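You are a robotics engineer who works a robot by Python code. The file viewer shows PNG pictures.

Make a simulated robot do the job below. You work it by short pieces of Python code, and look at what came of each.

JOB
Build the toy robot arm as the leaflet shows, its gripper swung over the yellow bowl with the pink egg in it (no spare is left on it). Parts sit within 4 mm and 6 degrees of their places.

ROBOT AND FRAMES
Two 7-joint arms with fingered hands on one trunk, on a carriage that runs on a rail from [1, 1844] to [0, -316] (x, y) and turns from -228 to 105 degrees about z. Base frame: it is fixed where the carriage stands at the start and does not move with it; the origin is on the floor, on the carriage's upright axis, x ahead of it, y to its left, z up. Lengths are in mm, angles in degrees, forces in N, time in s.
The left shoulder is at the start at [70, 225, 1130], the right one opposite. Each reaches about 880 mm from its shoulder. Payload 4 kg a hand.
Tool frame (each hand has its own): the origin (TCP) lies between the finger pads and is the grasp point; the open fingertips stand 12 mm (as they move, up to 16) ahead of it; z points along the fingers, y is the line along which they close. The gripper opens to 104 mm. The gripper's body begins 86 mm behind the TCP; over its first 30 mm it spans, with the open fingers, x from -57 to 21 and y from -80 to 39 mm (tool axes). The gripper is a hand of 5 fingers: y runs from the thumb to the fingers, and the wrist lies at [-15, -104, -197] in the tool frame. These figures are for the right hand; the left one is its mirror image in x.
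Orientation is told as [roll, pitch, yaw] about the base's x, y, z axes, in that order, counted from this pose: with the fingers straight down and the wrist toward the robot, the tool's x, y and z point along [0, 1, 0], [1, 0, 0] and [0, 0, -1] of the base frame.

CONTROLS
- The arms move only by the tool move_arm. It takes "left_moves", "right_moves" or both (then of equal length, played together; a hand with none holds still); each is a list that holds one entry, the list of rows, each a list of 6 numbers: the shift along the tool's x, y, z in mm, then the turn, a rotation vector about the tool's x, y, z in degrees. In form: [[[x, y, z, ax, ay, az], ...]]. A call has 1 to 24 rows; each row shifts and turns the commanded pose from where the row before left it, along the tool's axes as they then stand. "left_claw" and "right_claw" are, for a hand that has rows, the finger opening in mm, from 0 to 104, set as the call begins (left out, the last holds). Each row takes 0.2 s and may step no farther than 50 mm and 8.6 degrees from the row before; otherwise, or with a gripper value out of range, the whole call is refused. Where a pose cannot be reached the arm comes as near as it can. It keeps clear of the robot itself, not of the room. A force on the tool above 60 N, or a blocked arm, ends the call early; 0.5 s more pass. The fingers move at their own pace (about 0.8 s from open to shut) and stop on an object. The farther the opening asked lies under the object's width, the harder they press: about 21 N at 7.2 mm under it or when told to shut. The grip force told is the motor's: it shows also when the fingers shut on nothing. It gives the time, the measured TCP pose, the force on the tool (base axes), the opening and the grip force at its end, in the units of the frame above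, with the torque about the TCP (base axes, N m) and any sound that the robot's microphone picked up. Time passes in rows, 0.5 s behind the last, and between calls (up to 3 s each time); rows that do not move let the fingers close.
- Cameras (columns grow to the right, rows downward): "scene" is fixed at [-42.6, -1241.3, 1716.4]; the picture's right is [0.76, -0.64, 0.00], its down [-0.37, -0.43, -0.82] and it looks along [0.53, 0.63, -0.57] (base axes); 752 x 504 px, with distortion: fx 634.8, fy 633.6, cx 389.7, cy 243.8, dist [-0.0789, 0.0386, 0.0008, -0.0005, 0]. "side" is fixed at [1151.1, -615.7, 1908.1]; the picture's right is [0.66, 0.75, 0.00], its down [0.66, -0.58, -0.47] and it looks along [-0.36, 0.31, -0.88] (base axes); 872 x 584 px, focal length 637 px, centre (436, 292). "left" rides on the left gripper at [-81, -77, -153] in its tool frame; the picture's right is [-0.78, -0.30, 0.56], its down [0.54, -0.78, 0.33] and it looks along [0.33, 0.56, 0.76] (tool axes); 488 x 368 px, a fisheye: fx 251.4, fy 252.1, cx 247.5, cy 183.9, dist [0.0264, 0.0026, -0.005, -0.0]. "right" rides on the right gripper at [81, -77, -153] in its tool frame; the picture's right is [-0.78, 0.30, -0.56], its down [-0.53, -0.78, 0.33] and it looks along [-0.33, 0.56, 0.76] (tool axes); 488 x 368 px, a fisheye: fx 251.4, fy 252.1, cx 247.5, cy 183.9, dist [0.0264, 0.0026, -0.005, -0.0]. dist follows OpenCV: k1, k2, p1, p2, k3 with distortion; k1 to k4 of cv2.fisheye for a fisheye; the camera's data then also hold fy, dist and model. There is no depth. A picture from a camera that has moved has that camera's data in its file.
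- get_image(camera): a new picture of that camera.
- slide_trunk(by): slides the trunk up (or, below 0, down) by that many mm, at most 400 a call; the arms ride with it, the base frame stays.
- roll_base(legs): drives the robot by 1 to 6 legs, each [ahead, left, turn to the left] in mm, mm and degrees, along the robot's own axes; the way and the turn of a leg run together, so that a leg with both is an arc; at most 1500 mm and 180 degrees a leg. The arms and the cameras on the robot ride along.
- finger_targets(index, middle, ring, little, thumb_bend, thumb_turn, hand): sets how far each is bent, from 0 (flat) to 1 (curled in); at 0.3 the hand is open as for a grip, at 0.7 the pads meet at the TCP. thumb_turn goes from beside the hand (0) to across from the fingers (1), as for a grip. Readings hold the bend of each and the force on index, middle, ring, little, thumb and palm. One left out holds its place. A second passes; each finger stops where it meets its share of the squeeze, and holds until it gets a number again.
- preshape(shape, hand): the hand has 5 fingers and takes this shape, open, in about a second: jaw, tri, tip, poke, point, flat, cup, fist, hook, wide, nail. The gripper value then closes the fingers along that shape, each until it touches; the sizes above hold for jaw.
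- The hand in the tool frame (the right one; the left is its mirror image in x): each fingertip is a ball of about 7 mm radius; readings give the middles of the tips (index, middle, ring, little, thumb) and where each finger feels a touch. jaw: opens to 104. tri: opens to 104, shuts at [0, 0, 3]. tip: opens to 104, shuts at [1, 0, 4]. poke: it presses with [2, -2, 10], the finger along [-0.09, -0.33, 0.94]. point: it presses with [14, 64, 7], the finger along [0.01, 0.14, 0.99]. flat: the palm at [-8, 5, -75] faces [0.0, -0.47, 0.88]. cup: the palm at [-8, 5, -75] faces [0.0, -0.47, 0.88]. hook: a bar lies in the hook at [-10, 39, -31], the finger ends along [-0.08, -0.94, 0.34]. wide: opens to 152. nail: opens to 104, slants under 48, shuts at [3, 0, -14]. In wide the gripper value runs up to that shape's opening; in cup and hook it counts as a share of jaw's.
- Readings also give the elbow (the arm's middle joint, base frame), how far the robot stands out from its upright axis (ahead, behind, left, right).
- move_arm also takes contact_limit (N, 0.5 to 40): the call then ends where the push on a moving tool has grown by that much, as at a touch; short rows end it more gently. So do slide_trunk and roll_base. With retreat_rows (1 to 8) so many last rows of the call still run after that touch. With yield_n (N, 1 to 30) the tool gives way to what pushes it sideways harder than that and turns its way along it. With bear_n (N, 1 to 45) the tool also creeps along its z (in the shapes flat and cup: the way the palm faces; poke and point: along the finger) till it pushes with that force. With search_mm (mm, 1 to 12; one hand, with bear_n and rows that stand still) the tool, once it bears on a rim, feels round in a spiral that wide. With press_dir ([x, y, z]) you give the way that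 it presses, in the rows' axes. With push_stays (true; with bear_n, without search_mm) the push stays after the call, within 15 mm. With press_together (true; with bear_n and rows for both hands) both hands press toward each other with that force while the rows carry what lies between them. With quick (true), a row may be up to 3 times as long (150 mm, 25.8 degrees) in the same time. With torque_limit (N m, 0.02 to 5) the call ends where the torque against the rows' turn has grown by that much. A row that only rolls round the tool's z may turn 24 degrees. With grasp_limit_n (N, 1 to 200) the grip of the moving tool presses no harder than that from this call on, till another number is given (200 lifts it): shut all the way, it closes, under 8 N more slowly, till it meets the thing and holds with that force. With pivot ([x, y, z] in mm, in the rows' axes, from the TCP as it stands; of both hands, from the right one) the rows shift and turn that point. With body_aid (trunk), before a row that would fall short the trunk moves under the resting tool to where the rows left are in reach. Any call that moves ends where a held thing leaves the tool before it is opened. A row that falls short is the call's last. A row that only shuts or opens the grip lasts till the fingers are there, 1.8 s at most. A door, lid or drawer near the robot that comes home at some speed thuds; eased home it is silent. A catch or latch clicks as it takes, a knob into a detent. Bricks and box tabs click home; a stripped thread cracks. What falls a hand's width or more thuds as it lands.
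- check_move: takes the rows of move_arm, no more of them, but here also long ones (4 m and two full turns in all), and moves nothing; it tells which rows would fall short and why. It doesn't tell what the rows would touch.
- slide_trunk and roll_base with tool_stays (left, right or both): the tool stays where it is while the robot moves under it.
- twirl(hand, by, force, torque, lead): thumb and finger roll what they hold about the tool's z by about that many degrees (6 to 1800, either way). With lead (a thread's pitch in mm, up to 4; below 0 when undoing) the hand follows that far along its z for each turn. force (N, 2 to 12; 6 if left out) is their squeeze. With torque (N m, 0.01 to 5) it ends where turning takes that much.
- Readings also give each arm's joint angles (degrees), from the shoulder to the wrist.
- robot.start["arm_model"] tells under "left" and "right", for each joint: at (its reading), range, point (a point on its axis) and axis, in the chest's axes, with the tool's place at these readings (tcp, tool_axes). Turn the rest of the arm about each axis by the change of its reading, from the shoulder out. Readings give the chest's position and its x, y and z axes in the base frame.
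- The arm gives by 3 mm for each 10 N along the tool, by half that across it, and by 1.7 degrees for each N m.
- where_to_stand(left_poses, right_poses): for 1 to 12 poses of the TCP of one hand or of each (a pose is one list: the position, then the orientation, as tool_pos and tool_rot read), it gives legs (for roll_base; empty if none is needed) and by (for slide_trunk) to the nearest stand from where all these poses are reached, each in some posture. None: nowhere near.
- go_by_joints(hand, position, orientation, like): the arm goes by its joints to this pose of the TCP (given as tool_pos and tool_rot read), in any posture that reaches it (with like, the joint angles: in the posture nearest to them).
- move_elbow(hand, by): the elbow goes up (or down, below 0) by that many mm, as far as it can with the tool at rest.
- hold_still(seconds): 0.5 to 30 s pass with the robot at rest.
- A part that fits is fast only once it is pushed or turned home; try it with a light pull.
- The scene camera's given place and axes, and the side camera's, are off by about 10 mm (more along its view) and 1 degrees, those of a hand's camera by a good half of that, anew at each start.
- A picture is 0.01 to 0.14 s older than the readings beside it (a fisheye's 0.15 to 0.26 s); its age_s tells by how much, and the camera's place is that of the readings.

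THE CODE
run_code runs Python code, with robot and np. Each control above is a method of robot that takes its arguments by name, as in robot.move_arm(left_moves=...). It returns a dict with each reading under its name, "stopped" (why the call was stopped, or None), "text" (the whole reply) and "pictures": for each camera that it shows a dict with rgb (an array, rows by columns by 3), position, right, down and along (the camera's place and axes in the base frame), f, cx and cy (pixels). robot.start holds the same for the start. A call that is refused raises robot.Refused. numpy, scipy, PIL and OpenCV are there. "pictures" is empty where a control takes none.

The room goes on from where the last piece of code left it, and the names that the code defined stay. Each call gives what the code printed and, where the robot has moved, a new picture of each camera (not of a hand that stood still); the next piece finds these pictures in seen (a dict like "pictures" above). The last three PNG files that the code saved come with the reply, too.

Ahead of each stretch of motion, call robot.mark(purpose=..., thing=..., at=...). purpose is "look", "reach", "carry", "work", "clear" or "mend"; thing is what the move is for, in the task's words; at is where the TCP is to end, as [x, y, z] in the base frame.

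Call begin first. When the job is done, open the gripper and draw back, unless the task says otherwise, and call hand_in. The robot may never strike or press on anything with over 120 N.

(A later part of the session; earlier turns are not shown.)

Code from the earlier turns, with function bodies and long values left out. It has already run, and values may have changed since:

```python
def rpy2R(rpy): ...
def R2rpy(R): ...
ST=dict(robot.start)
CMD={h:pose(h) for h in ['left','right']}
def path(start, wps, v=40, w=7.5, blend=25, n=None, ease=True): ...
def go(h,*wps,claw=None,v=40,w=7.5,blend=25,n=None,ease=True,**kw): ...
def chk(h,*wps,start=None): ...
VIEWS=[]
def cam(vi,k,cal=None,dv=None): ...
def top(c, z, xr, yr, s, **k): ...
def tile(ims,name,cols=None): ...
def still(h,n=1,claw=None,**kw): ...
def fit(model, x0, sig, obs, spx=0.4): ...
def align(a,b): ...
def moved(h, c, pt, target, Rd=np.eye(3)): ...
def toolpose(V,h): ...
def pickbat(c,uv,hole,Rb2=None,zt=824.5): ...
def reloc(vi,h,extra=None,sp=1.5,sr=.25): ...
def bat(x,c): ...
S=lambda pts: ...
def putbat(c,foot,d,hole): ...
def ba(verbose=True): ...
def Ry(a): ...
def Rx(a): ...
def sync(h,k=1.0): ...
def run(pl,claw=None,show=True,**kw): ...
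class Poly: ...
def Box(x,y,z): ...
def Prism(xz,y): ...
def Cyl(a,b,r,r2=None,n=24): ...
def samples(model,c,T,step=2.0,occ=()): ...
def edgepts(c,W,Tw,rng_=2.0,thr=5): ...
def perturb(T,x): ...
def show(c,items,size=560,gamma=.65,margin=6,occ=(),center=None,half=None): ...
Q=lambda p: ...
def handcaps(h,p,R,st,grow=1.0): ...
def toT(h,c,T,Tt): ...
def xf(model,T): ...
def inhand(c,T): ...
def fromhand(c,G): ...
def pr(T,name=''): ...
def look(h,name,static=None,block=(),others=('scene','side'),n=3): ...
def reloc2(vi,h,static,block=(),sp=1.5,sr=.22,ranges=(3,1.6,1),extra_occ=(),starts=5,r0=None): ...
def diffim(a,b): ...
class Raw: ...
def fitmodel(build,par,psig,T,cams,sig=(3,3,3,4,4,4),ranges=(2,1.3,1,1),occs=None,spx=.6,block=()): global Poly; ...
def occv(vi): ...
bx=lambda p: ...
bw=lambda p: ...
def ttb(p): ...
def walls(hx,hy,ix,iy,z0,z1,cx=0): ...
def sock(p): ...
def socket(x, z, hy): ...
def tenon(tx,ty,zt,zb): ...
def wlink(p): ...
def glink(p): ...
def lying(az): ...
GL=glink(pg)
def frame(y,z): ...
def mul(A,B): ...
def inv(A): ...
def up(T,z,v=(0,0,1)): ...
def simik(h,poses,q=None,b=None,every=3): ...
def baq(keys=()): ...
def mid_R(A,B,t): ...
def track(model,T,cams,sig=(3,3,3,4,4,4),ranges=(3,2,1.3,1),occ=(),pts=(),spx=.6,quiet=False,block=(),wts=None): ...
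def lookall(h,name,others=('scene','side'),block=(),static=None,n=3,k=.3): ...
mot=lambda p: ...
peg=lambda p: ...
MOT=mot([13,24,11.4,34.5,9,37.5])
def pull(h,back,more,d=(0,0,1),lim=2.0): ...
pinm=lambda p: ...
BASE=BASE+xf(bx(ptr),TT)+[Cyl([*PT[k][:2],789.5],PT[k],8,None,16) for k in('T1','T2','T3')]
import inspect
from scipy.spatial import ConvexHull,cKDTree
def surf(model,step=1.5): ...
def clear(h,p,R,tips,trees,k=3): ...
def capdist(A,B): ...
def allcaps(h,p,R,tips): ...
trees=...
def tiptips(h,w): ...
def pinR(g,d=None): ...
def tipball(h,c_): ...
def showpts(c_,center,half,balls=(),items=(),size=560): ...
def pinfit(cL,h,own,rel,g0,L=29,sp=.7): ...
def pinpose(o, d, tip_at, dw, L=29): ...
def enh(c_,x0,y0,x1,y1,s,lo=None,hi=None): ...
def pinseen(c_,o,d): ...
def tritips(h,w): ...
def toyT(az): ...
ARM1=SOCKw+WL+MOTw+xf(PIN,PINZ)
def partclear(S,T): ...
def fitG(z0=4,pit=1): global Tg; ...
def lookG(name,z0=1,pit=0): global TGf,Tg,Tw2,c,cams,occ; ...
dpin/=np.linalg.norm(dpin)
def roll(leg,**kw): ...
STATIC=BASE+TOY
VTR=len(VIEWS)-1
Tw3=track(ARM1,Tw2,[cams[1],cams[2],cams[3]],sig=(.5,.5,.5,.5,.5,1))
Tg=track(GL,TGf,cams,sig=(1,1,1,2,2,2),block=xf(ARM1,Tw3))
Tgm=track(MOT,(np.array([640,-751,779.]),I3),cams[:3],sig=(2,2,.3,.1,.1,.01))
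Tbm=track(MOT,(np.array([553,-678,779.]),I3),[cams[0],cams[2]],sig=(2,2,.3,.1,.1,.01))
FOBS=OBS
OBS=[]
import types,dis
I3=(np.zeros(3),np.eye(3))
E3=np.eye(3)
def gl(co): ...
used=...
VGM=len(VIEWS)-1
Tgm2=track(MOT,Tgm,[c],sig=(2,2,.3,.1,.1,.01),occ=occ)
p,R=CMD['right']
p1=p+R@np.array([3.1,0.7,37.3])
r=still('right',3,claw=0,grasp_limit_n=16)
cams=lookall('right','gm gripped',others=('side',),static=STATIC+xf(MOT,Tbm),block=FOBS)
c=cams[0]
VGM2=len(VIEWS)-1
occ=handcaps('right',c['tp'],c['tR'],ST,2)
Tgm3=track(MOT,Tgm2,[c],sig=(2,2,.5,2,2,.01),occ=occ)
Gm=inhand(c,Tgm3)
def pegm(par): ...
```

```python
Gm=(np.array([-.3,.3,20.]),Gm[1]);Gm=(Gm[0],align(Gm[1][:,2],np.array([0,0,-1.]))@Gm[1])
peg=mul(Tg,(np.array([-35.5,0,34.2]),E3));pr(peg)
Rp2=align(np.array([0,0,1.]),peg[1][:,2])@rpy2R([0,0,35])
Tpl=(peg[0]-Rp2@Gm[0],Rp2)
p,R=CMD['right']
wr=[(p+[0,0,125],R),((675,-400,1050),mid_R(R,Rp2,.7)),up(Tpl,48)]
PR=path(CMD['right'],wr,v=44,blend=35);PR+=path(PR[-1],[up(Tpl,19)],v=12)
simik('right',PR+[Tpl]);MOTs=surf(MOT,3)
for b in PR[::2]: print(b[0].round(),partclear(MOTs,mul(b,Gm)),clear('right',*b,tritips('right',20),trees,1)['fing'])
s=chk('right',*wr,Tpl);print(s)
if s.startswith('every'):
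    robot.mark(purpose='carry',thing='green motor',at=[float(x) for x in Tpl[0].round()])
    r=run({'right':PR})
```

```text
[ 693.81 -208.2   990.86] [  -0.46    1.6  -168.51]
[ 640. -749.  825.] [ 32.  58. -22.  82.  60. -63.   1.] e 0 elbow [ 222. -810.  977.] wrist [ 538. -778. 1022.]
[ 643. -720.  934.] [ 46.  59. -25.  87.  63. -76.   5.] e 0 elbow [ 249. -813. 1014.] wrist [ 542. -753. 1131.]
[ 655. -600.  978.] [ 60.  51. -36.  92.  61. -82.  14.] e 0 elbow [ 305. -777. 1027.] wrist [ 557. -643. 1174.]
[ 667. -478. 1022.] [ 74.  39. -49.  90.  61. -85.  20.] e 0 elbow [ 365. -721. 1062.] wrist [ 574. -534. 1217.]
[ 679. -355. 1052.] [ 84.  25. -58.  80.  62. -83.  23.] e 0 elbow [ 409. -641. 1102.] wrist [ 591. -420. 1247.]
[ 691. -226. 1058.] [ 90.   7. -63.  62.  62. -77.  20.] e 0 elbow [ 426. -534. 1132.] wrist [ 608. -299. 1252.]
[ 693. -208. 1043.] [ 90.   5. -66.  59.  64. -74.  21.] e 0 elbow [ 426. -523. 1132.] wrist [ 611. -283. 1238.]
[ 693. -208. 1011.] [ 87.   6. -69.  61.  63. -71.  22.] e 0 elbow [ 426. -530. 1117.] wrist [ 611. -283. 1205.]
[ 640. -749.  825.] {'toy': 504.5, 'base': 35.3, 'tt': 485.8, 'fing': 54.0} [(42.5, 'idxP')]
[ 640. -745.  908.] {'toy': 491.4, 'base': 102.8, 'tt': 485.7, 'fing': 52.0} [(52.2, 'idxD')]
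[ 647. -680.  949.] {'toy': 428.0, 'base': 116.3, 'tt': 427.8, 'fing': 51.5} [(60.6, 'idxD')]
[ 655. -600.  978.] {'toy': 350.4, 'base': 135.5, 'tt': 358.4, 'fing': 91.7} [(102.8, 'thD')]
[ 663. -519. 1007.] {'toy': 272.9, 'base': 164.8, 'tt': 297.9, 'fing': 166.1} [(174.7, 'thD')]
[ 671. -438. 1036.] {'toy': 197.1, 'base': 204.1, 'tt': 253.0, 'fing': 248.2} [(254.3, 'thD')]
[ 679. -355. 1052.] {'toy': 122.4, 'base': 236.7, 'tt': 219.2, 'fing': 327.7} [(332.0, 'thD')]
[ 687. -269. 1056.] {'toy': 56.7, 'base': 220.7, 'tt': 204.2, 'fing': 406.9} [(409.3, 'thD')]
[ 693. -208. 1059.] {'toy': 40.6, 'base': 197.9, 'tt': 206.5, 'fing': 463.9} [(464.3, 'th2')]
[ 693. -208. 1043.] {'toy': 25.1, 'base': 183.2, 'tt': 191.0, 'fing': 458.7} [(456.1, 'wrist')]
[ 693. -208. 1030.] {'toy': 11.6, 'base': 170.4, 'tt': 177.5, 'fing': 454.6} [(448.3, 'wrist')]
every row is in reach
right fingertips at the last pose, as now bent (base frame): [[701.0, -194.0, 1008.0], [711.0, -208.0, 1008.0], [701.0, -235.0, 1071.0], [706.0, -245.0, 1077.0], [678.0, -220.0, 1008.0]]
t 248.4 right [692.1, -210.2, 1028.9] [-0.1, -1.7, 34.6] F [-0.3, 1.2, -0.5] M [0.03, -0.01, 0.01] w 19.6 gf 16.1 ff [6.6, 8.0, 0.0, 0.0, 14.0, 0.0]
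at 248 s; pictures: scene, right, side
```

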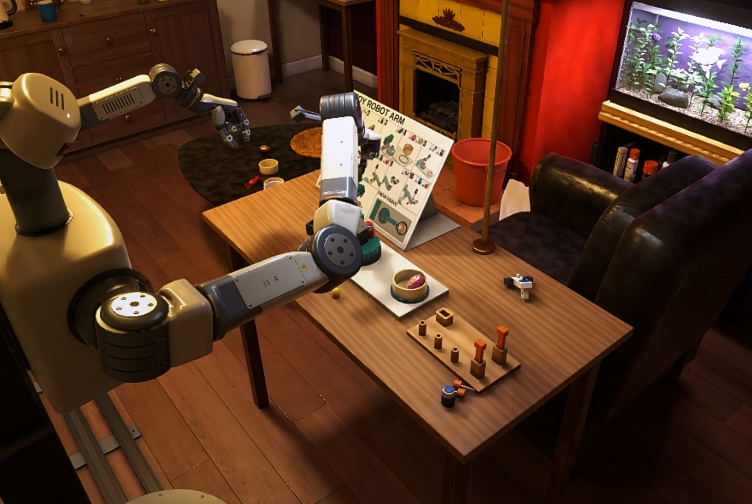

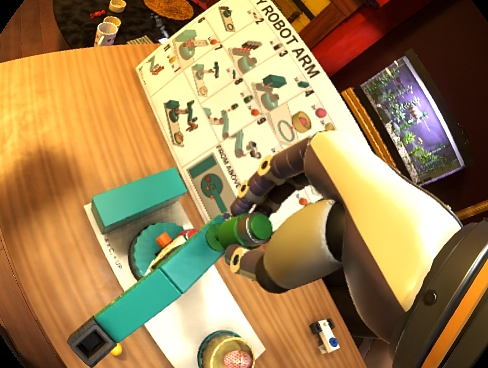

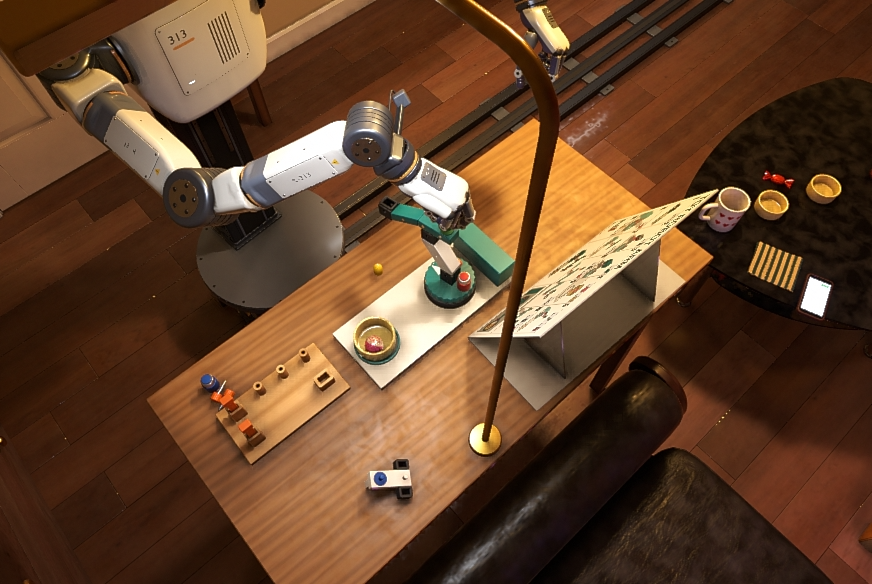

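```python
GL[-2:]=[Cyl((-35.4,0,33.2),(-35.4,0,34.2),12),Cyl((-35.4,0,34.2),(-35.4,0,43.2),3.3)]
TOY=xf(ARM1,Tw3)+xf(GL,Tg);STATIC=BASE+TOY
cams=lookall('right','gm over',others=('side','left'),block=xf(MOT,mul(CMD['right'],Gm)));c=cams[0]
occ=handcaps('right',c['tp'],c['tR'],ST,2)
Tm=track(MOT,fromhand(c,(np.array([-1,-1,19.5]),Gm[1])),[c],sig=(1,1,1,4,4,.01),occ=occ,ranges=(4,3,2,1.3,1,1));pr(Tm);print(inhand(c,Tm))
Tg2=track(GL,Tg,cams,sig=(.7,.7,.7,.5,.5,.5),occ=occ,block=xf(MOT,Tm));pr(Tg2)
peg=mul(Tg2,(np.array([-35.4,0,34.2]),E3));print('motor-peg',peg[1].T@(Tm[0]-peg[0]),peg[1].T@Tm[1][:,2])
tile([show(c,[(MOT,Tm),(GL,Tg2,(0,0,255))],center=peg[0]+[0,0,20],half=48,size=800),show(cams[2],[(MOT,Tm),(GL,Tg2,(0,0,255))],center=peg[0]+[0,0,20],half=30,size=700)],'a.png')
```

```text
reloc2 [ 0.6  -0.59 -0.45 -0.23 -0.08  0.05] n 1037 scores [414, 413, 411, 411, 269]
reloc2 [-0.44  0.04 -0.38  0.1   0.06 -0.01] n 868 scores [310, 309, 309, 309, 309]
seen-cmd [ 0.57 -2.31 -1.19]
track [ 0.32  1.11  0.23  2.09  1.31 -0.  ] +- [0.5  0.35 0.77 0.64 0.65 0.01] n/med [(73, 0.49)]
 [ 694.06 -210.75 1009.37] [ 2.33 -1.52 26.76]
(array([-0.27, -0.1 , 19.29]), array([[-0.14,  0.99, -0.04],
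       [ 0.99,  0.14, -0.  ],
       [ 0.  , -0.04, -1.  ]]))
track [-0.15  0.04  0.04 -0.02  0.39 -0.  ] +- [0.05 0.08 0.1  0.16 0.1  0.06] n/med [(527, 0.28), (328, 0.26), (141, 0.41)]
 [ 659.77 -214.77  955.72] [  -0.52    1.21 -168.51]
motor-peg [-0.14  2.41 18.74] [-0.01  0.04  1.  ]
at 248 s; pictures: a.png
```

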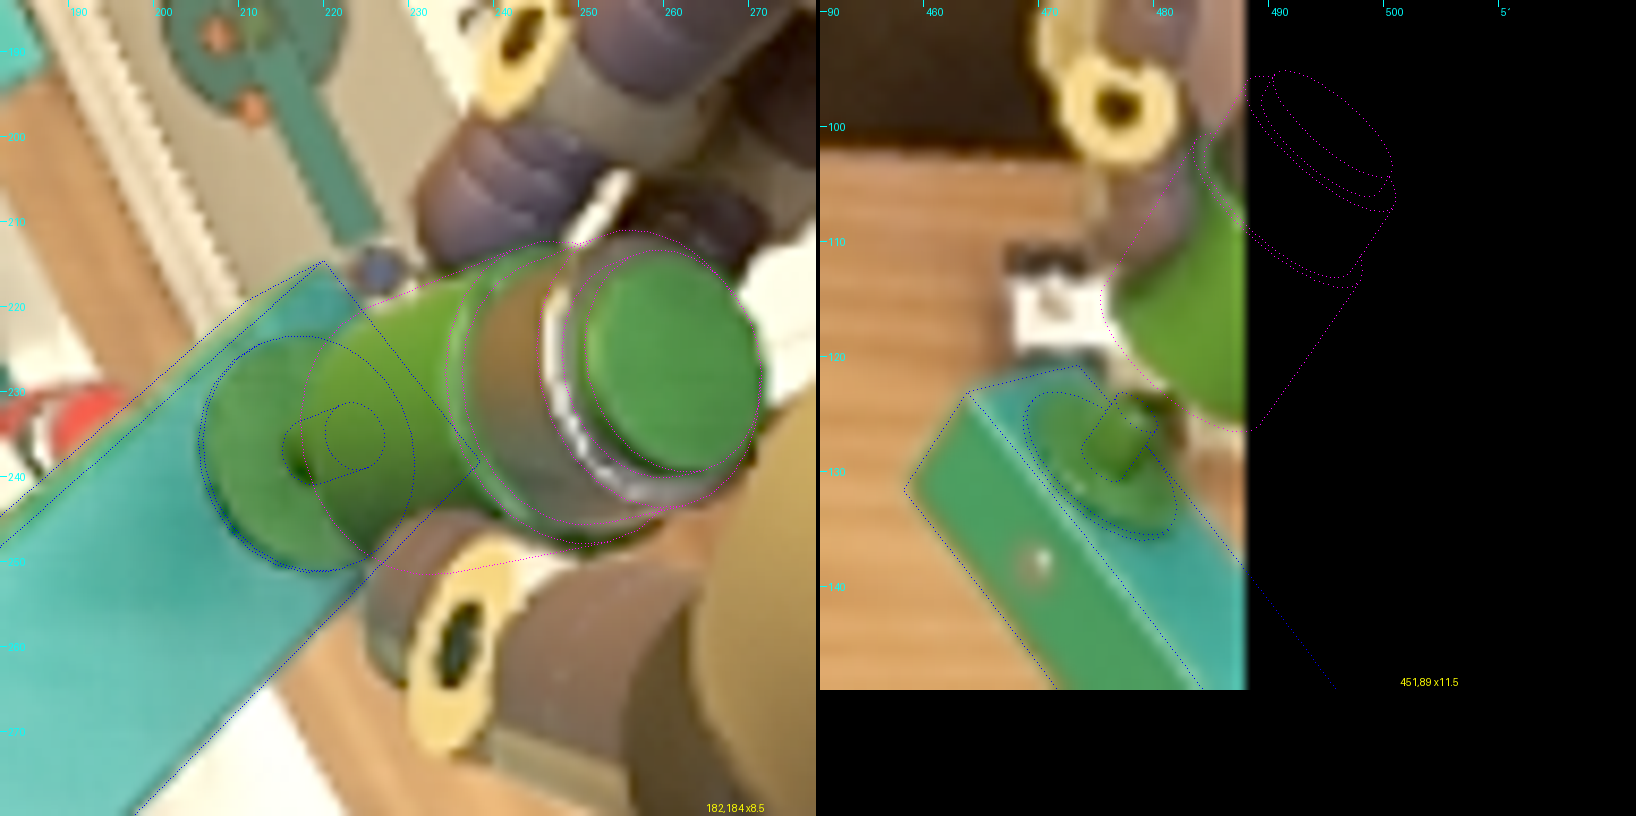

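```python
zu=peg[1][:,2];Rd=align(Tm[1][:,2],(zu*.65+Tm[1][:,2]*.35)/np.linalg.norm(zu*.65+Tm[1][:,2]*.35))
tg=moved('right',c,Tm[0],peg[0]+zu*13+peg[1][:,1]*.2,Rd)
robot.mark(purpose='work',thing='press the green motor on its peg',at=[float(x) for x in (tg[0]-13*zu).round()])
r=run({'right':[up(tg,3,zu),tg]+[up(tg,-x,zu) for x in(2.5,5,8,11,13.5,15.5,17,17)]},contact_limit=6)
print(r['stopped'],r.get('heard'),(CMD['right'][0]-tg[0])@zu)
def lookM(name,Gm,Tg):
    global cams,c,occ,Tm,Tg2
    cams=lookall('right',name,others=('side','left'),block=xf(MOT,mul(CMD['right'],Gm)));c=cams[0]
    occ=handcaps('right',c['tp'],c['tR'],ST,2)
    Tm=track(MOT,fromhand(c,Gm),[c],sig=(1,1,1,3,3,.01),occ=occ,ranges=(3,2,1.3,1,1))
    Tg2=track(GL,Tg,cams,sig=(.7,.7,.7,1,1,1),occ=occ,block=xf(MOT,Tm));pr(Tg2)
    peg=mul(Tg2,(np.array([-35.4,0,34.2]),E3));print('motor-peg',peg[1].T@(Tm[0]-peg[0]),peg[1].T@Tm[1][:,2])
    tile([show(c,[(MOT,Tm),(GL,Tg2,(0,0,255))],center=peg[0]+[0,0,20],half=48,size=700),show(cams[2],[(MOT,Tm),(GL,Tg2,(0,0,255))],center=peg[0]+[0,0,10],half=25,size=600)],'a.png')
Gm=inhand(c,Tm);lookM('gm on',Gm,Tg2)
```

```text
t 250.6 right [693.6, -204.8, 1010.1] [-1.8, -1.6, 34.8] F [-0.6, 0.1, 4.0] M [-0.05, 0.06, 0.02] w 19.0 gf 16.0 ff [7.1, 8.3, 0.0, 0.0, 15.2, 0.0]
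heard snap
None snap -16.999999999999986
reloc2 [-1.14 -1.18  0.56  0.05 -0.37  0.07] n 1052 scores [359, 329, 324, 260, 252]
reloc2 [-0.88  0.64  0.39  0.12  0.    0.01] n 788 scores [263, 262, 261, 261, 261]
seen-cmd [-0.28 -1.48  3.23]
track [-0.36 -0.65  0.25 -2.    1.28  0.  ] +- [0.52 0.27 0.78 0.51 0.58 0.01] n/med [(72, 0.27)]
track [-1.31  0.18  0.38 -0.46  1.49 -0.08] +- [0.05 0.08 0.13 0.15 0.11 0.06] n/med [(483, 0.24), (275, 0.35), (77, 0.37)]
 [ 658.46 -214.59  956.1 ] [  -0.36   -0.34 -168.59]
motor-peg [0.57 0.22 1.24] [ 0.01 -0.01  1.  ]
at 251 s; pictures: scene, right, side, a.png
```

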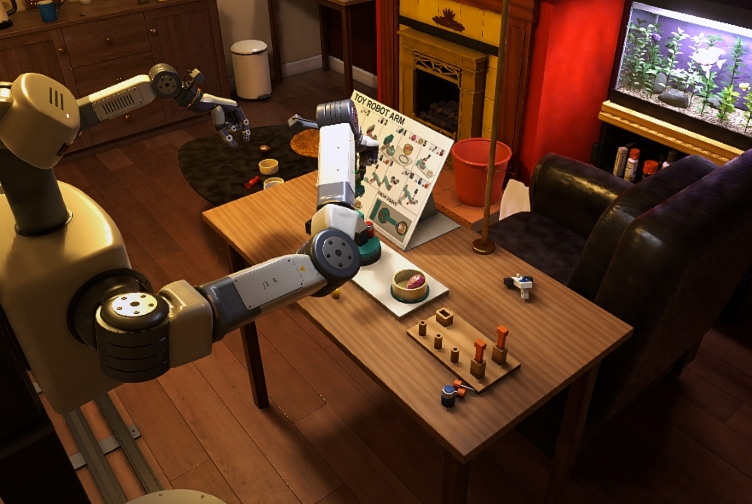

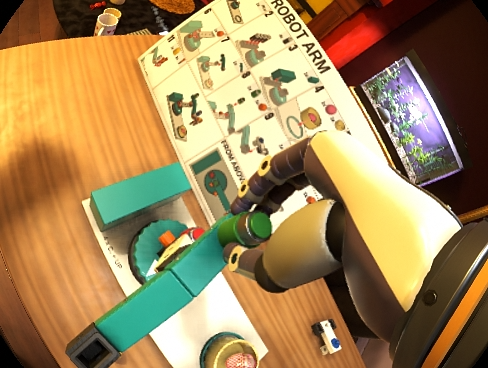

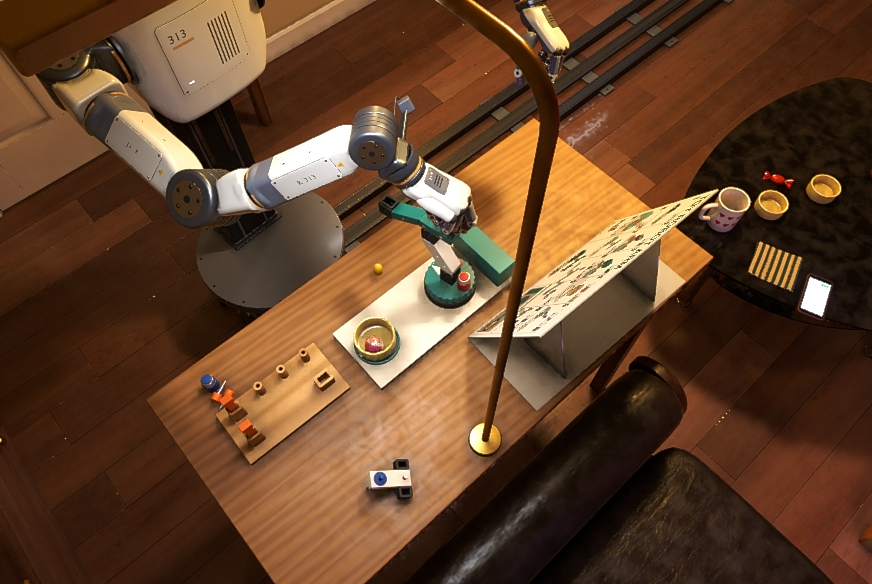

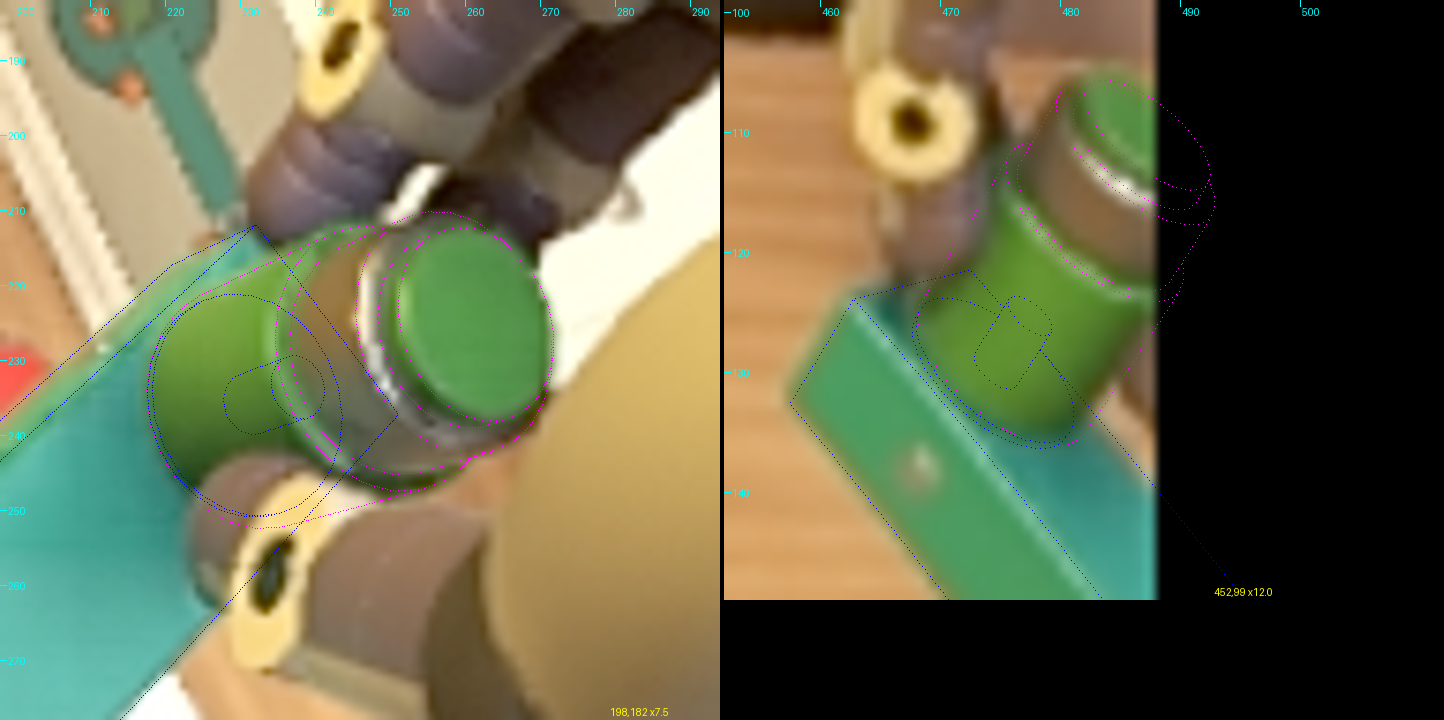

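```python
cv=[cam(VGM,'right'),cam(VGM2,'right'),cam(VTR,'right')]
def lyingpin(x,y,z,az,dip):
    d=np.array([np.cos(np.radians(az))*np.cos(np.radians(dip)),np.sin(np.radians(az))*np.cos(np.radians(dip)),-np.sin(np.radians(dip))])
    return np.array([x,y,z],float),frame(np.cross([0,0,1],d)/np.linalg.norm(np.cross([0,0,1],d)),d)
def pinb(par): return [Cyl((0,0,-par[0]),(0,0,0),par[1]),Cyl((0,0,0),(0,0,par[2]-3),par[3]),Cyl((0,0,par[2]-3),(0,0,par[2]),par[3],1.3)]
TA=lyingpin(579,-676.5,787,118.5,3);TB=lyingpin(595,-668.3,787,-66,3)
blk=xf(MOT,Tbm)
pa,TA=fitmodel(pinb,[12.6,8.1,29,2.9],[1,.5,1.5,.2],TA,cv,sig=(2,2,2,5,5,5),ranges=(3,2,1.3,1,1),block=blk)
pb,TB=fitmodel(pinb,[12.6,8.1,29,2.9],[1,.5,1.5,.2],TB,cv,sig=(2,2,2,5,5,5),ranges=(3,2,1.3,1,1),block=blk)
print(TA[1][:,2],TB[1][:,2]);print([(B.V.min(0).round(1),B.V.max(0).round(1)) for B in BASE])
Tb2=track(MOT,Tbm,cv,sig=(2,2,1,.1,.1,.01));pr(Tb2)
tile([show(k,[(pinb(pa),TA),(pinb(pb),TB),(MOT,Tb2),(BASE,I3,(0,255,0))],center=np.array([580,-675,787.]),half=hf,size=640) for k,hf in zip(cv,(50,62,32))],'a.png')
```

```text
par [13.12  8.59 29.53  2.6 ] +- [0.17 0.13 0.28 0.07] median px 0.29
 [ 578.78 -677.56  786.12] [ 120.54   82.26 -121.31]
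par [13.48  7.94 28.85  2.91] +- [0.15 0.09 0.15 0.06] median px 0.31
 [ 595.44 -668.72  786.93] [149.57  88.61  82.2 ]
[-0.47  0.88 -0.07] [ 0.38 -0.92 -0.02]
[(array([ 625.4, -446.9,  781.7]), array([776.1, -86.3, 795.5])), (array([ 634.5, -137.6,  794.1]), array([766.7, -95.2, 849.7])), (array([ 609. , -705.8,  779.6]), array([ 732.3, -484.6,  789.7])), (array([ 624.2, -521.9,  789.5]), array([ 640.2, -505.9,  822.5])), (array([ 623.4, -572.2,  789.5]), array([ 639.4, -556.2,  822.4])), (array([ 622.4, -622.1,  789.5]), array([ 638.4, -606.1,  822.5]))]
track [ 0.32 -0.23  0.59 -0.06  0.05 -0.  ] +- [0.06 0.07 0.28 0.1  0.1  0.01] n/med [(99, 0.43), (167, 0.34), (102, 0.33)]
 [ 552.76 -678.14  779.13] [-0.08  0.03 -0.  ]
at 251 s; pictures: a.png
```

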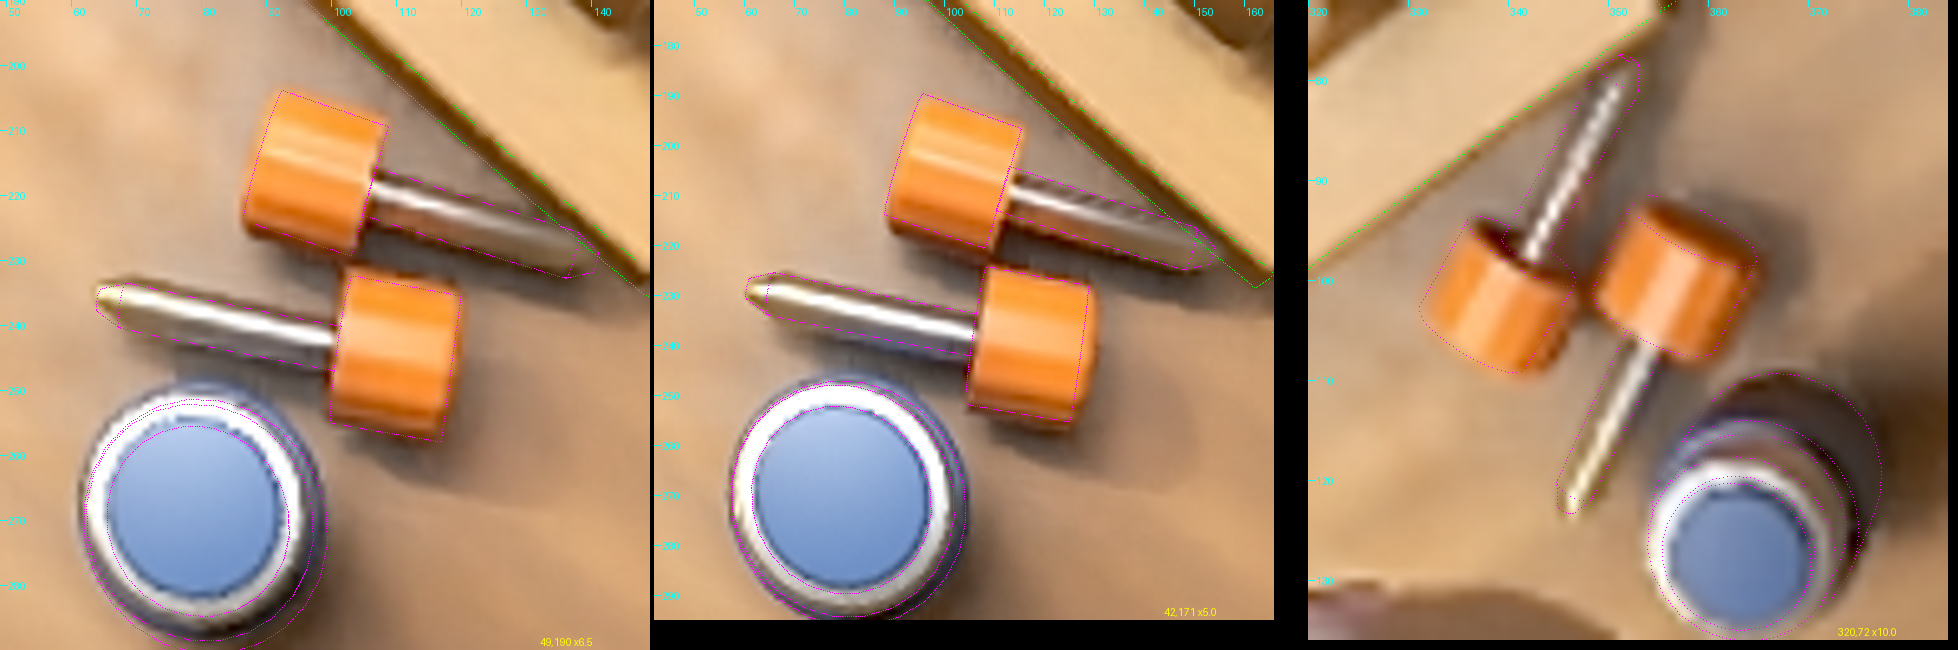

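```python
PIN=pinb([13.2,8.05,29,2.9]);Tbm=Tb2
TA=lyingpin(578.8,-677.5,787,118.1,0);TB=lyingpin(595.4,-668.7,787,-67.5,0)
Tg=(np.array([659.3,-214.8,955.8]),Tg[1])
ARMG=GL+xf(MOT,(np.array([-35.4,0,34.2]),E3))
TOY=xf(ARM1,Tw3)+xf(ARMG,Tg);STATIC=BASE+TOY;trees['toy']=cKDTree(surf(TOY))
loc={'bm':cKDTree(surf(xf(MOT,Tbm),1)),'B':cKDTree(surf(xf(PIN,TB),1)),'A':cKDTree(surf(xf(PIN,TA),1)),'base':trees['base'],'fing':trees['fing']}
dA=TA[1][:,2];yA=np.cross(dA,[0,0,1]);th=np.radians(45)
RA=frame(yA,-np.sin(th)*dA-np.cos(th)*np.array([0,0,1.]));print(R2rpy(RA))
PA=TA[0]+dA*24.3+[0,0,.6];pA=PA-RA@np.array([.6,0,3.4])
print(clear('right',pA+yA*2.5,RA,tiptips('right',13),loc,2))
p,R=CMD['right']
w0=(p+[0,0,55],R)
app=(pA+yA*2.5+dA*12+[0,0,4],RA)
wr=[((620,-400,1040),mid_R(R,RA,.3)),(app[0]+dA*25+[0,0,110],mid_R(R,RA,.9)),(app[0]+dA*10+[0,0,30],RA)]
PR=path(w0,wr,v=44,blend=35);PR+=path(PR[-1],[app],v=11)
q=simik('right',PR+[(pA,RA)])
for b in PR[::2]: print(b[0].round(),clear('right',*b,tiptips('right',13),{**trees,'bm':loc['bm']},1))
hdir=-dpin;yv=np.cross([0,0,1],dpin)
RH=frame(np.array([0,0,-1.]),(hdir+yv)/np.sqrt(2));print(R2rpy(RH),RH.T@hdir,RA.T@-dA)
HO=np.array([570,-235,1085.]);pH=HO+dpin*24.3-RH@np.array([.6,0,3.4])
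w2=[(pA+[0,0,90],RA),((545,-480,1020),mid_R(RA,RH,.55)),(pH,RH)]
P2=path((pA,RA),w2,v=42,blend=30);simik('right',P2,q=q)
RL=pinR(40,dpin);pL=HO-dpin*8.3-RL@np.array([0,.7,4.])
simik('left',path(CMD['left'],[(pL-RL[:,2]*40,RL),(pL,RL)]))
print(capdist(allcaps('left',pL,RL,tiptips('left',36)),allcaps('right',pH,RH,tiptips('right',3))),clear('right',pH,RH,tiptips('right',3),trees,1)['toy'],clear('left',pL,RL,tiptips('left',36),trees,1)['toy'])
hole2=Tg[0]-13.5*dpin
print(clear('left',hole2-dpin*8.3-RL@np.array([0,.7,4.]),RL,tiptips('left',16),trees,3))
```

```text
[-45.    0.   28.1]
{'bm': [(-3.3, 'thD'), (1.8, 'th2')], 'B': [(3.1, 'idxD'), (13.8, 'idxM')], 'A': [(0.3, 'thD'), (5.6, 'idxD')], 'base': [(13.4, 'idxM'), (14.4, 'idxD')], 'fing': [(35.2, 'litP'), (36.2, 'litM')]}
[ 684. -230. 1059.] [ 83.   3. -50.  64.  48. -86.  16.] e 0 elbow [ 424. -514. 1097.] wrist [ 597. -295. 1255.]
[ 639. -349. 1046.] [ 83.  25. -60.  92.  56. -89.  23.] e 0 elbow [ 408. -644. 1096.] wrist [ 537. -389. 1241.]
[ 601. -461. 1002.] [ 83.  45. -69. 111.  54. -85.  26.] e 0 elbow [ 353. -746. 1101.] wrist [ 481. -466. 1191.]
[ 568. -567.  937.] [ 76.  62. -77. 124.  38. -80.  26.] e 0 elbow [ 277. -815. 1087.] wrist [ 428. -533. 1109.]
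[ 557. -631.  841.] [ 62.  68. -84. 124.  14. -72.  32.] e 0 elbow [ 237. -834. 1059.] wrist [ 405. -569.  994.]
[ 561. -638.  808.] [ 57.  67. -84. 120.   8. -70.  35.] e 0 elbow [ 236. -831. 1045.] wrist [ 408. -574.  959.]
[ 566. -654.  790.] [ 54.  67. -83. 117.   6. -66.  35.] e 0 elbow [ 230. -833. 1040.] wrist [ 414. -590.  941.]
[ 684. -230. 1059.] {'toy': [(20.0, 'idxD')], 'base': [(214.7, 'idxD')], 'tt': [(216.1, 'idxD')], 'fing': [(447.6, 'th2')], 'bm': [(498.6, 'th2')]}
[ 654. -309. 1050.] {'toy': [(71.0, 'idxM')], 'base': [(243.9, 'idxD')], 'tt': [(213.6, 'idxD')], 'fing': [(371.2, 'thD')], 'bm': [(421.7, 'thD')]}
[ 624. -389. 1040.] {'toy': [(137.9, 'idxP')], 'base': [(232.9, 'idxD')], 'tt': [(239.2, 'idxD')], 'fing': [(296.9, 'thD')], 'bm': [(347.3, 'thD')]}
[ 601. -461. 1002.] {'toy': [(186.8, 'idxP')], 'base': [(176.5, 'idxD')], 'tt': [(259.1, 'idxM')], 'fing': [(218.8, 'thD')], 'bm': [(265.6, 'thD')]}
[ 579. -532.  959.] {'toy': [(219.8, 'cam')], 'base': [(129.4, 'idxD')], 'tt': [(288.4, 'idxP')], 'fing': [(145.1, 'thD')], 'bm': [(183.2, 'thD')]}
[ 557. -602.  915.] {'toy': [(263.8, 'cam')], 'base': [(96.7, 'idxD')], 'tt': [(332.9, 'palm1')], 'fing': [(82.3, 'idxD')], 'bm': [(105.3, 'thD')]}
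[ 557. -631.  841.] {'toy': [(285.4, 'cam')], 'base': [(42.2, 'idxM')], 'tt': [(333.6, 'palm1')], 'fing': [(56.2, 'litP')], 'bm': [(30.5, 'thD')]}
[ 559. -635.  818.] {'toy': [(291.5, 'cam')], 'base': [(34.2, 'idxM')], 'tt': [(333.1, 'palm1')], 'fing': [(49.9, 'litP')], 'bm': [(15.9, 'thD')]}
[ 562. -641.  798.] {'toy': [(299.9, 'cam')], 'base': [(22.1, 'idxM')], 'tt': [(336.0, 'palm1')], 'fing': [(44.6, 'litP')], 'bm': [(7.9, 'thD')]}
solution.py:74: UserWarning: Gimbal lock detected. Setting third angle to zero since it is not possible to uniquely determine all angles.
[124.  90.   0.] [-0.71  0.    0.71] [-0.71 -0.    0.71]
[ 566. -654.  815.] [ 56.  69. -81. 119.  10. -67.  32.] e 0 elbow [ 227. -837. 1049.] wrist [ 414. -590.  965.]
[ 564. -635.  896.] [ 63.  71. -79. 128.  14. -72.  20.] e 0 elbow [ 226. -842. 1070.] wrist [ 397. -573. 1032.]
[ 559. -593.  930.] [ 63.  70. -81. 134.   5. -71.   5.] e 0 elbow [ 232. -839. 1067.] wrist [ 366. -549. 1035.]
[ 554. -551.  963.] [ 65.  69. -82. 138.   1. -66. -12.] e 0 elbow [ 233. -838. 1070.] wrist [ 345. -539. 1042.]
[ 549. -510.  996.] [ 63.  70. -77. 141.   3. -58. -34.] e 0 elbow [ 230. -839. 1068.] wrist [ 335. -537. 1058.]
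[ 547. -462. 1025.] [ 66.  68. -75. 141.  14. -50. -59.] e 0 elbow [ 240. -835. 1072.] wrist [ 342. -531. 1080.]
[ 555. -398. 1044.] [ 75.  62. -79. 136.  29. -45. -85.] e 0 elbow [ 280. -813. 1085.] wrist [ 369. -506. 1104.]
[ 563. -334. 1063.] [  89.   53.  -87.  128.   49.  -42. -112.] e 0 elbow [ 322. -781. 1125.] wrist [ 404. -472. 1139.]
[ 571. -270. 1082.] [ 108.   42. -101.  117.   72.  -37. -140.] e 0 elbow [ 354. -731. 1205.] wrist [ 444. -424. 1183.]
[ 572. -261. 1085.] [ 114.   39. -107.  115.   77.  -34. -143.] e 0 elbow [ 353. -719. 1232.] wrist [ 449. -416. 1189.]
[ 573.   95. 1031.] [ 84.  75. -71.  95.  92. -57.  40.] e 0 elbow [ 138.  242. 1121.] wrist [ 443.  178. 1194.]
[ 569.   -9. 1061.] [ 85.  71. -69. 105.  88. -55.  58.] e 0 elbow [ 162.  235. 1122.] wrist [ 437.   95. 1209.]
[ 565. -114. 1091.] [ 87.  62. -69. 112.  80. -54.  77.] e 0 elbow [ 207.  217. 1123.] wrist [ 432.   10. 1221.]
[ 565. -213. 1097.] [ 86.  51. -70. 115.  68. -54.  94.] e 0 elbow [ 264.  181. 1118.] wrist [ 432.  -75. 1212.]
[ 567. -224. 1088.] [ 85.  49. -70. 115.  65. -54.  96.] e 0 elbow [ 271.  175. 1113.] wrist [ 434.  -86. 1203.]
[(25.7, 'idxD', 'idxD'), (26.2, 'idxD', 'thD'), (26.6, 'thD', 'thD'), (28.3, 'thD', 'idxD')] [(90.1, 'idxP')] [(97.1, 'idxM')]
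{'toy': [(0.6, 'idxD'), (2.0, 'thD'), (8.1, 'idxM')], 'base': [(91.9, 'litP'), (92.9, 'litM'), (100.0, 'ringP')], 'tt': [(114.6, 'litP'), (115.6, 'litM'), (117.1, 'idxD')], 'fing': [(459.6, 'thD'), (464.2, 'idxD'), (469.2, 'th2')]}
at 251 s; pictures: none, as the robot has not moved
```

```python
def RHf(phi):
    u=np.cos(np.radians(phi))*yv+np.sin(np.radians(phi))*np.array([0,0,1.]);return frame(np.cross(hdir,u),(hdir+u)/np.sqrt(2))
for phi in(0,30,55):
    RH=RHf(phi);pH=HO+dpin*24.3-RH@np.array([.6,0,3.4]);Rmid=rpy2R([25,0,25])
    w2=[(pA+[0,0,90],RA),((590,-500,985),Rmid),(pH,RH)]
    P2=path((pA,RA),w2,v=42,blend=30);print(phi,len(P2));simik('right',P2,q=q,every=5)
    print(capdist(allcaps('left',pL,RL,tiptips('left',36)),allcaps('right',pH,RH,tiptips('right',3)))[:2],min(clear('right',*b,tiptips('right',3),trees,1)['toy'] for b in P2))
```

```text
0 32
[ 566. -654.  815.] [ 56.  69. -81. 119.  10. -67.  32.] e 0 elbow [ 227. -837. 1049.] wrist [ 414. -590.  965.]
[ 575. -599.  918.] [ 70.  69. -70. 118.  52. -68.  23.] e 0 elbow [ 241. -837. 1084.] wrist [ 456. -600. 1107.]
[ 587. -519.  972.] [ 72.  62. -62. 102.  88. -64.  21.] e 0 elbow [ 274. -816. 1082.] wrist [ 522. -627. 1157.]
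[ 586. -452. 1005.] [ 72.  57. -60. 100.  94. -63.  53.] e 0 elbow [ 296. -800. 1075.] wrist [ 535. -604. 1161.]
[ 582. -390. 1031.] [ 73.  54. -61. 105.  91. -60.  97.] e 0 elbow [ 310. -787. 1072.] wrist [ 517. -560. 1162.]
[ 577. -328. 1057.] [ 70.  47. -57. 112.  80. -61. 147.] e 0 elbow [ 334. -758. 1053.] wrist [ 486. -500. 1168.]
[ 573. -266. 1083.] [  43.  -10.   -9.  115.   31. -110.  162.] e 1 elbow [ 323. -457.  895.] wrist [ 452. -423. 1186.]
[ 572. -261. 1085.] [  43.  -13.   -8.  115.   29. -111.  164.] e 1 elbow [ 319. -442.  897.] wrist [ 450. -417. 1189.]
[(25.7, 'idxD', 'idxD'), (26.2, 'idxD', 'thD')] [(90.1, 'idxP')]
30 30
[ 566. -654.  815.] [ 56.  69. -81. 119.  10. -67.  32.] e 0 elbow [ 227. -837. 1049.] wrist [ 414. -590.  965.]
[ 575. -599.  918.] [ 70.  69. -70. 118.  52. -68.  23.] e 0 elbow [ 241. -836. 1084.] wrist [ 456. -600. 1108.]
[ 587. -518.  973.] [ 72.  62. -62. 102.  88. -64.  21.] e 0 elbow [ 275. -816. 1082.] wrist [ 523. -628. 1157.]
[ 586. -446. 1007.] [ 68.  58. -57. 100.  99. -57.  46.] e 0 elbow [ 288. -803. 1063.] wrist [ 536. -616. 1144.]
[ 581. -377. 1036.] [ 63.  57. -57. 108.  94. -42.  88.] e 0 elbow [ 289. -797. 1044.] wrist [ 507. -573. 1116.]
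[ 576. -308. 1064.] [ 45.  40. -38. 118.  58. -48. 144.] e 0 elbow [ 300. -730.  946.] wrist [ 456. -494. 1097.]
[ 573. -261. 1084.] [ 26.  -7. -13. 123.  28. -77. 145.] e 0 elbow [ 250. -481.  833.] wrist [ 418. -423. 1099.]
[(23.1, 'idxD', 'idxD'), (24.1, 'thD', 'thD')] [(67.4, 'palm3')]
55 29
[ 566. -654.  815.] [ 56.  69. -81. 119.  10. -67.  33.] e 0 elbow [ 227. -837. 1049.] wrist [ 414. -590.  965.]
[ 575. -600.  917.] [ 70.  69. -70. 118.  51. -68.  23.] e 0 elbow [ 241. -837. 1084.] wrist [ 456. -600. 1107.]
[ 587. -519.  972.] [ 72.  62. -62. 102.  88. -64.  21.] e 0 elbow [ 274. -817. 1082.] wrist [ 522. -627. 1157.]
[ 586. -444. 1008.] [ 64.  58. -54.  98. 104. -54.  37.] e 0 elbow [ 284. -804. 1053.] wrist [ 539. -625. 1130.]
[ 581. -370. 1038.] [ 53.  55. -50. 106. 105. -32.  66.] e 0 elbow [ 280. -791. 1010.] wrist [ 512. -580. 1075.]
[ 576. -296. 1068.] [ 34.  34. -35. 115.  53. -25. 128.] e 0 elbow [ 271. -706.  896.] wrist [ 459. -483. 1029.]
[ 573. -261. 1083.] [ 20.   5. -20. 117.  36. -39. 129.] e 0 elbow [ 220. -548.  813.] wrist [ 430. -420. 1020.]
[(21.4, 'idxD', 'idxD'), (22.6, 'thD', 'thD')] [(42.7, 'palm3')]
at 251 s; pictures: none, as the robot has not moved
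```

```python
Z=np.array([0,0,1.])
def hoR(e,gl=40):
    h2=np.cos(np.radians(e))*hdir-np.sin(np.radians(e))*Z;u=np.cross(yv,h2);u*=np.sign(u[2])
    RH=frame(yv,(h2+u)/np.sqrt(2));RL=frame(yv,-h2*np.cos(np.radians(gl))-u*np.sin(np.radians(gl)))
    return h2,RH,RL
HO=np.array([560,-250,1090.])
for e in(45,35):
    h2,RH,RLh=hoR(e);pH=HO-h2*24.3-RH@np.array([.6,0,3.4]);pL=HO+h2*8.3-RLh@np.array([0,.7,4.])
    print(e,R2rpy(RH),R2rpy(RLh),RH.T@h2,RLh.T@-h2)
    w2=[(pA+[0,0,90],RA),((580,-480,1010),mid_R(RA,RH,.55)),(pH,RH)]
    P2=path((pA,RA),w2,v=42,blend=30);print(len(P2));simik('right',P2,q=q,every=4)
    simik('left',path(CMD['left'],[(pL-RLh[:,2]*40,RLh),(pL,RLh)]))
    print(capdist(allcaps('left',pL,RLh,tiptips('left',36)),allcaps('right',pH,RH,tiptips('right',3)))[:2],min(clear('right',*b,tiptips('right',3),trees,1)['toy'] for b in P2),clear('left',pL,RLh,tiptips('left',36),trees,1)['toy'])
```

```text
45 [90.  0. 11.] [-95.   0.  11.] [-0.71  0.    0.71] [-0.64 -0.    0.77]
22
[ 566. -654.  815.] [ 56.  69. -81. 119.  10. -67.  33.] e 0 elbow [ 227. -837. 1049.] wrist [ 414. -590.  965.]
[ 570. -614.  910.] [ 67.  71. -72. 122.  40. -68.  26.] e 0 elbow [ 231. -841. 1082.] wrist [ 434. -593. 1087.]
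[ 575. -547.  960.] [ 71.  68. -64. 114.  69. -63.  29.] e 0 elbow [ 248. -834. 1088.] wrist [ 470. -610. 1148.]
[ 579. -478. 1010.] [ 70.  64. -58. 107.  90. -55.  34.] e 0 elbow [ 266. -822. 1079.] wrist [ 500. -620. 1163.]
[ 572. -380. 1056.] [ 64.  56. -53. 107.  97. -41.  48.] e 0 elbow [ 292. -795. 1046.] wrist [ 508. -577. 1139.]
[ 565. -280. 1102.] [ 59.  44. -54. 109.  88. -21.  73.] e 0 elbow [ 325. -746. 1003.] wrist [ 501. -494. 1096.]
[ 564. -270. 1107.] [ 58.  43. -55. 109.  85. -19.  77.] e 0 elbow [ 328. -738.  998.] wrist [ 499. -484. 1092.]
[ 572.   95. 1029.] [ 82.  76. -70.  95.  95. -54.  39.] e 0 elbow [ 133.  244. 1119.] wrist [ 441.  186. 1186.]
[ 564.  -11. 1047.] [ 75.  76. -69. 106. 103. -36.  51.] e 0 elbow [ 127.  245. 1108.] wrist [ 424.  131. 1148.]
[ 556. -117. 1066.] [ 70.  72. -72. 115.  92. -12.  74.] e 0 elbow [ 151.  237. 1089.] wrist [ 413.   53. 1095.]
[ 554. -225. 1082.] [ 38.  46. -40. 119.  43. -18. 112.] e 0 elbow [200. 159. 943.] wrist [ 415.  -53. 1050.]
[ 557. -240. 1084.] [ 38.  42. -39. 119.  41. -21. 111.] e 0 elbow [210. 143. 930.] wrist [ 418.  -69. 1052.]
[(20.5, 'idxD', 'idxD'), (22.1, 'thD', 'thD')] [(106.3, 'litP')] [(68.2, 'litP')]
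35 [100.   0.  11.] [-85.   0.  11.] [-0.71 -0.    0.71] [-0.64  0.    0.77]
23
[ 566. -654.  815.] [ 56.  69. -81. 119.  10. -67.  32.] e 0 elbow [ 227. -837. 1049.] wrist [ 414. -590.  965.]
[ 569. -616.  909.] [ 67.  71. -72. 122.  41. -67.  26.] e 0 elbow [ 228. -843. 1083.] wrist [ 434. -597. 1086.]
[ 574. -552.  957.] [ 71.  69. -64. 114.  70. -61.  27.] e 0 elbow [ 241. -837. 1089.] wrist [ 470. -620. 1143.]
[ 579. -488. 1004.] [ 68.  65. -58. 106.  94. -52.  30.] e 0 elbow [ 256. -827. 1078.] wrist [ 502. -636. 1153.]
[ 574. -398. 1047.] [ 60.  58. -52. 106. 105. -39.  40.] e 0 elbow [ 278. -804. 1041.] wrist [ 512. -600. 1121.]
[ 567. -305. 1088.] [ 52.  46. -50. 107. 104. -20.  55.] e 0 elbow [ 305. -755.  985.] wrist [ 505. -520. 1071.]
[ 564. -273. 1103.] [ 51.  41. -52. 108. 100. -11.  63.] e 0 elbow [ 317. -731.  969.] wrist [ 498. -481. 1054.]
[ 572.   95. 1030.] [ 83.  76. -70.  95.  95. -55.  40.] e 0 elbow [ 134.  244. 1119.] wrist [ 441.  184. 1188.]
[ 564.  -12. 1051.] [ 77.  76. -69. 106.  99. -40.  54.] e 0 elbow [ 133.  243. 1111.] wrist [ 425.  124. 1163.]
[ 556. -119. 1073.] [ 73.  71. -70. 116.  85. -21.  80.] e 0 elbow [ 157.  236. 1095.] wrist [ 414.   47. 1125.]
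[ 554. -225. 1087.] [ 53.  53. -53. 120.  43. -23. 118.] e 0 elbow [ 216.  187. 1007.] wrist [ 414.  -51. 1089.]
[ 557. -240. 1086.] [ 52.  50. -51. 120.  41. -26. 117.] e 0 elbow [226. 174. 993.] wrist [ 417.  -65. 1088.]
[(20.5, 'idxD', 'idxD'), (22.1, 'thD', 'thD')] [(96.3, 'litP')] [(77.4, 'litP')]
at 251 s; pictures: none, as the robot has not moved
```

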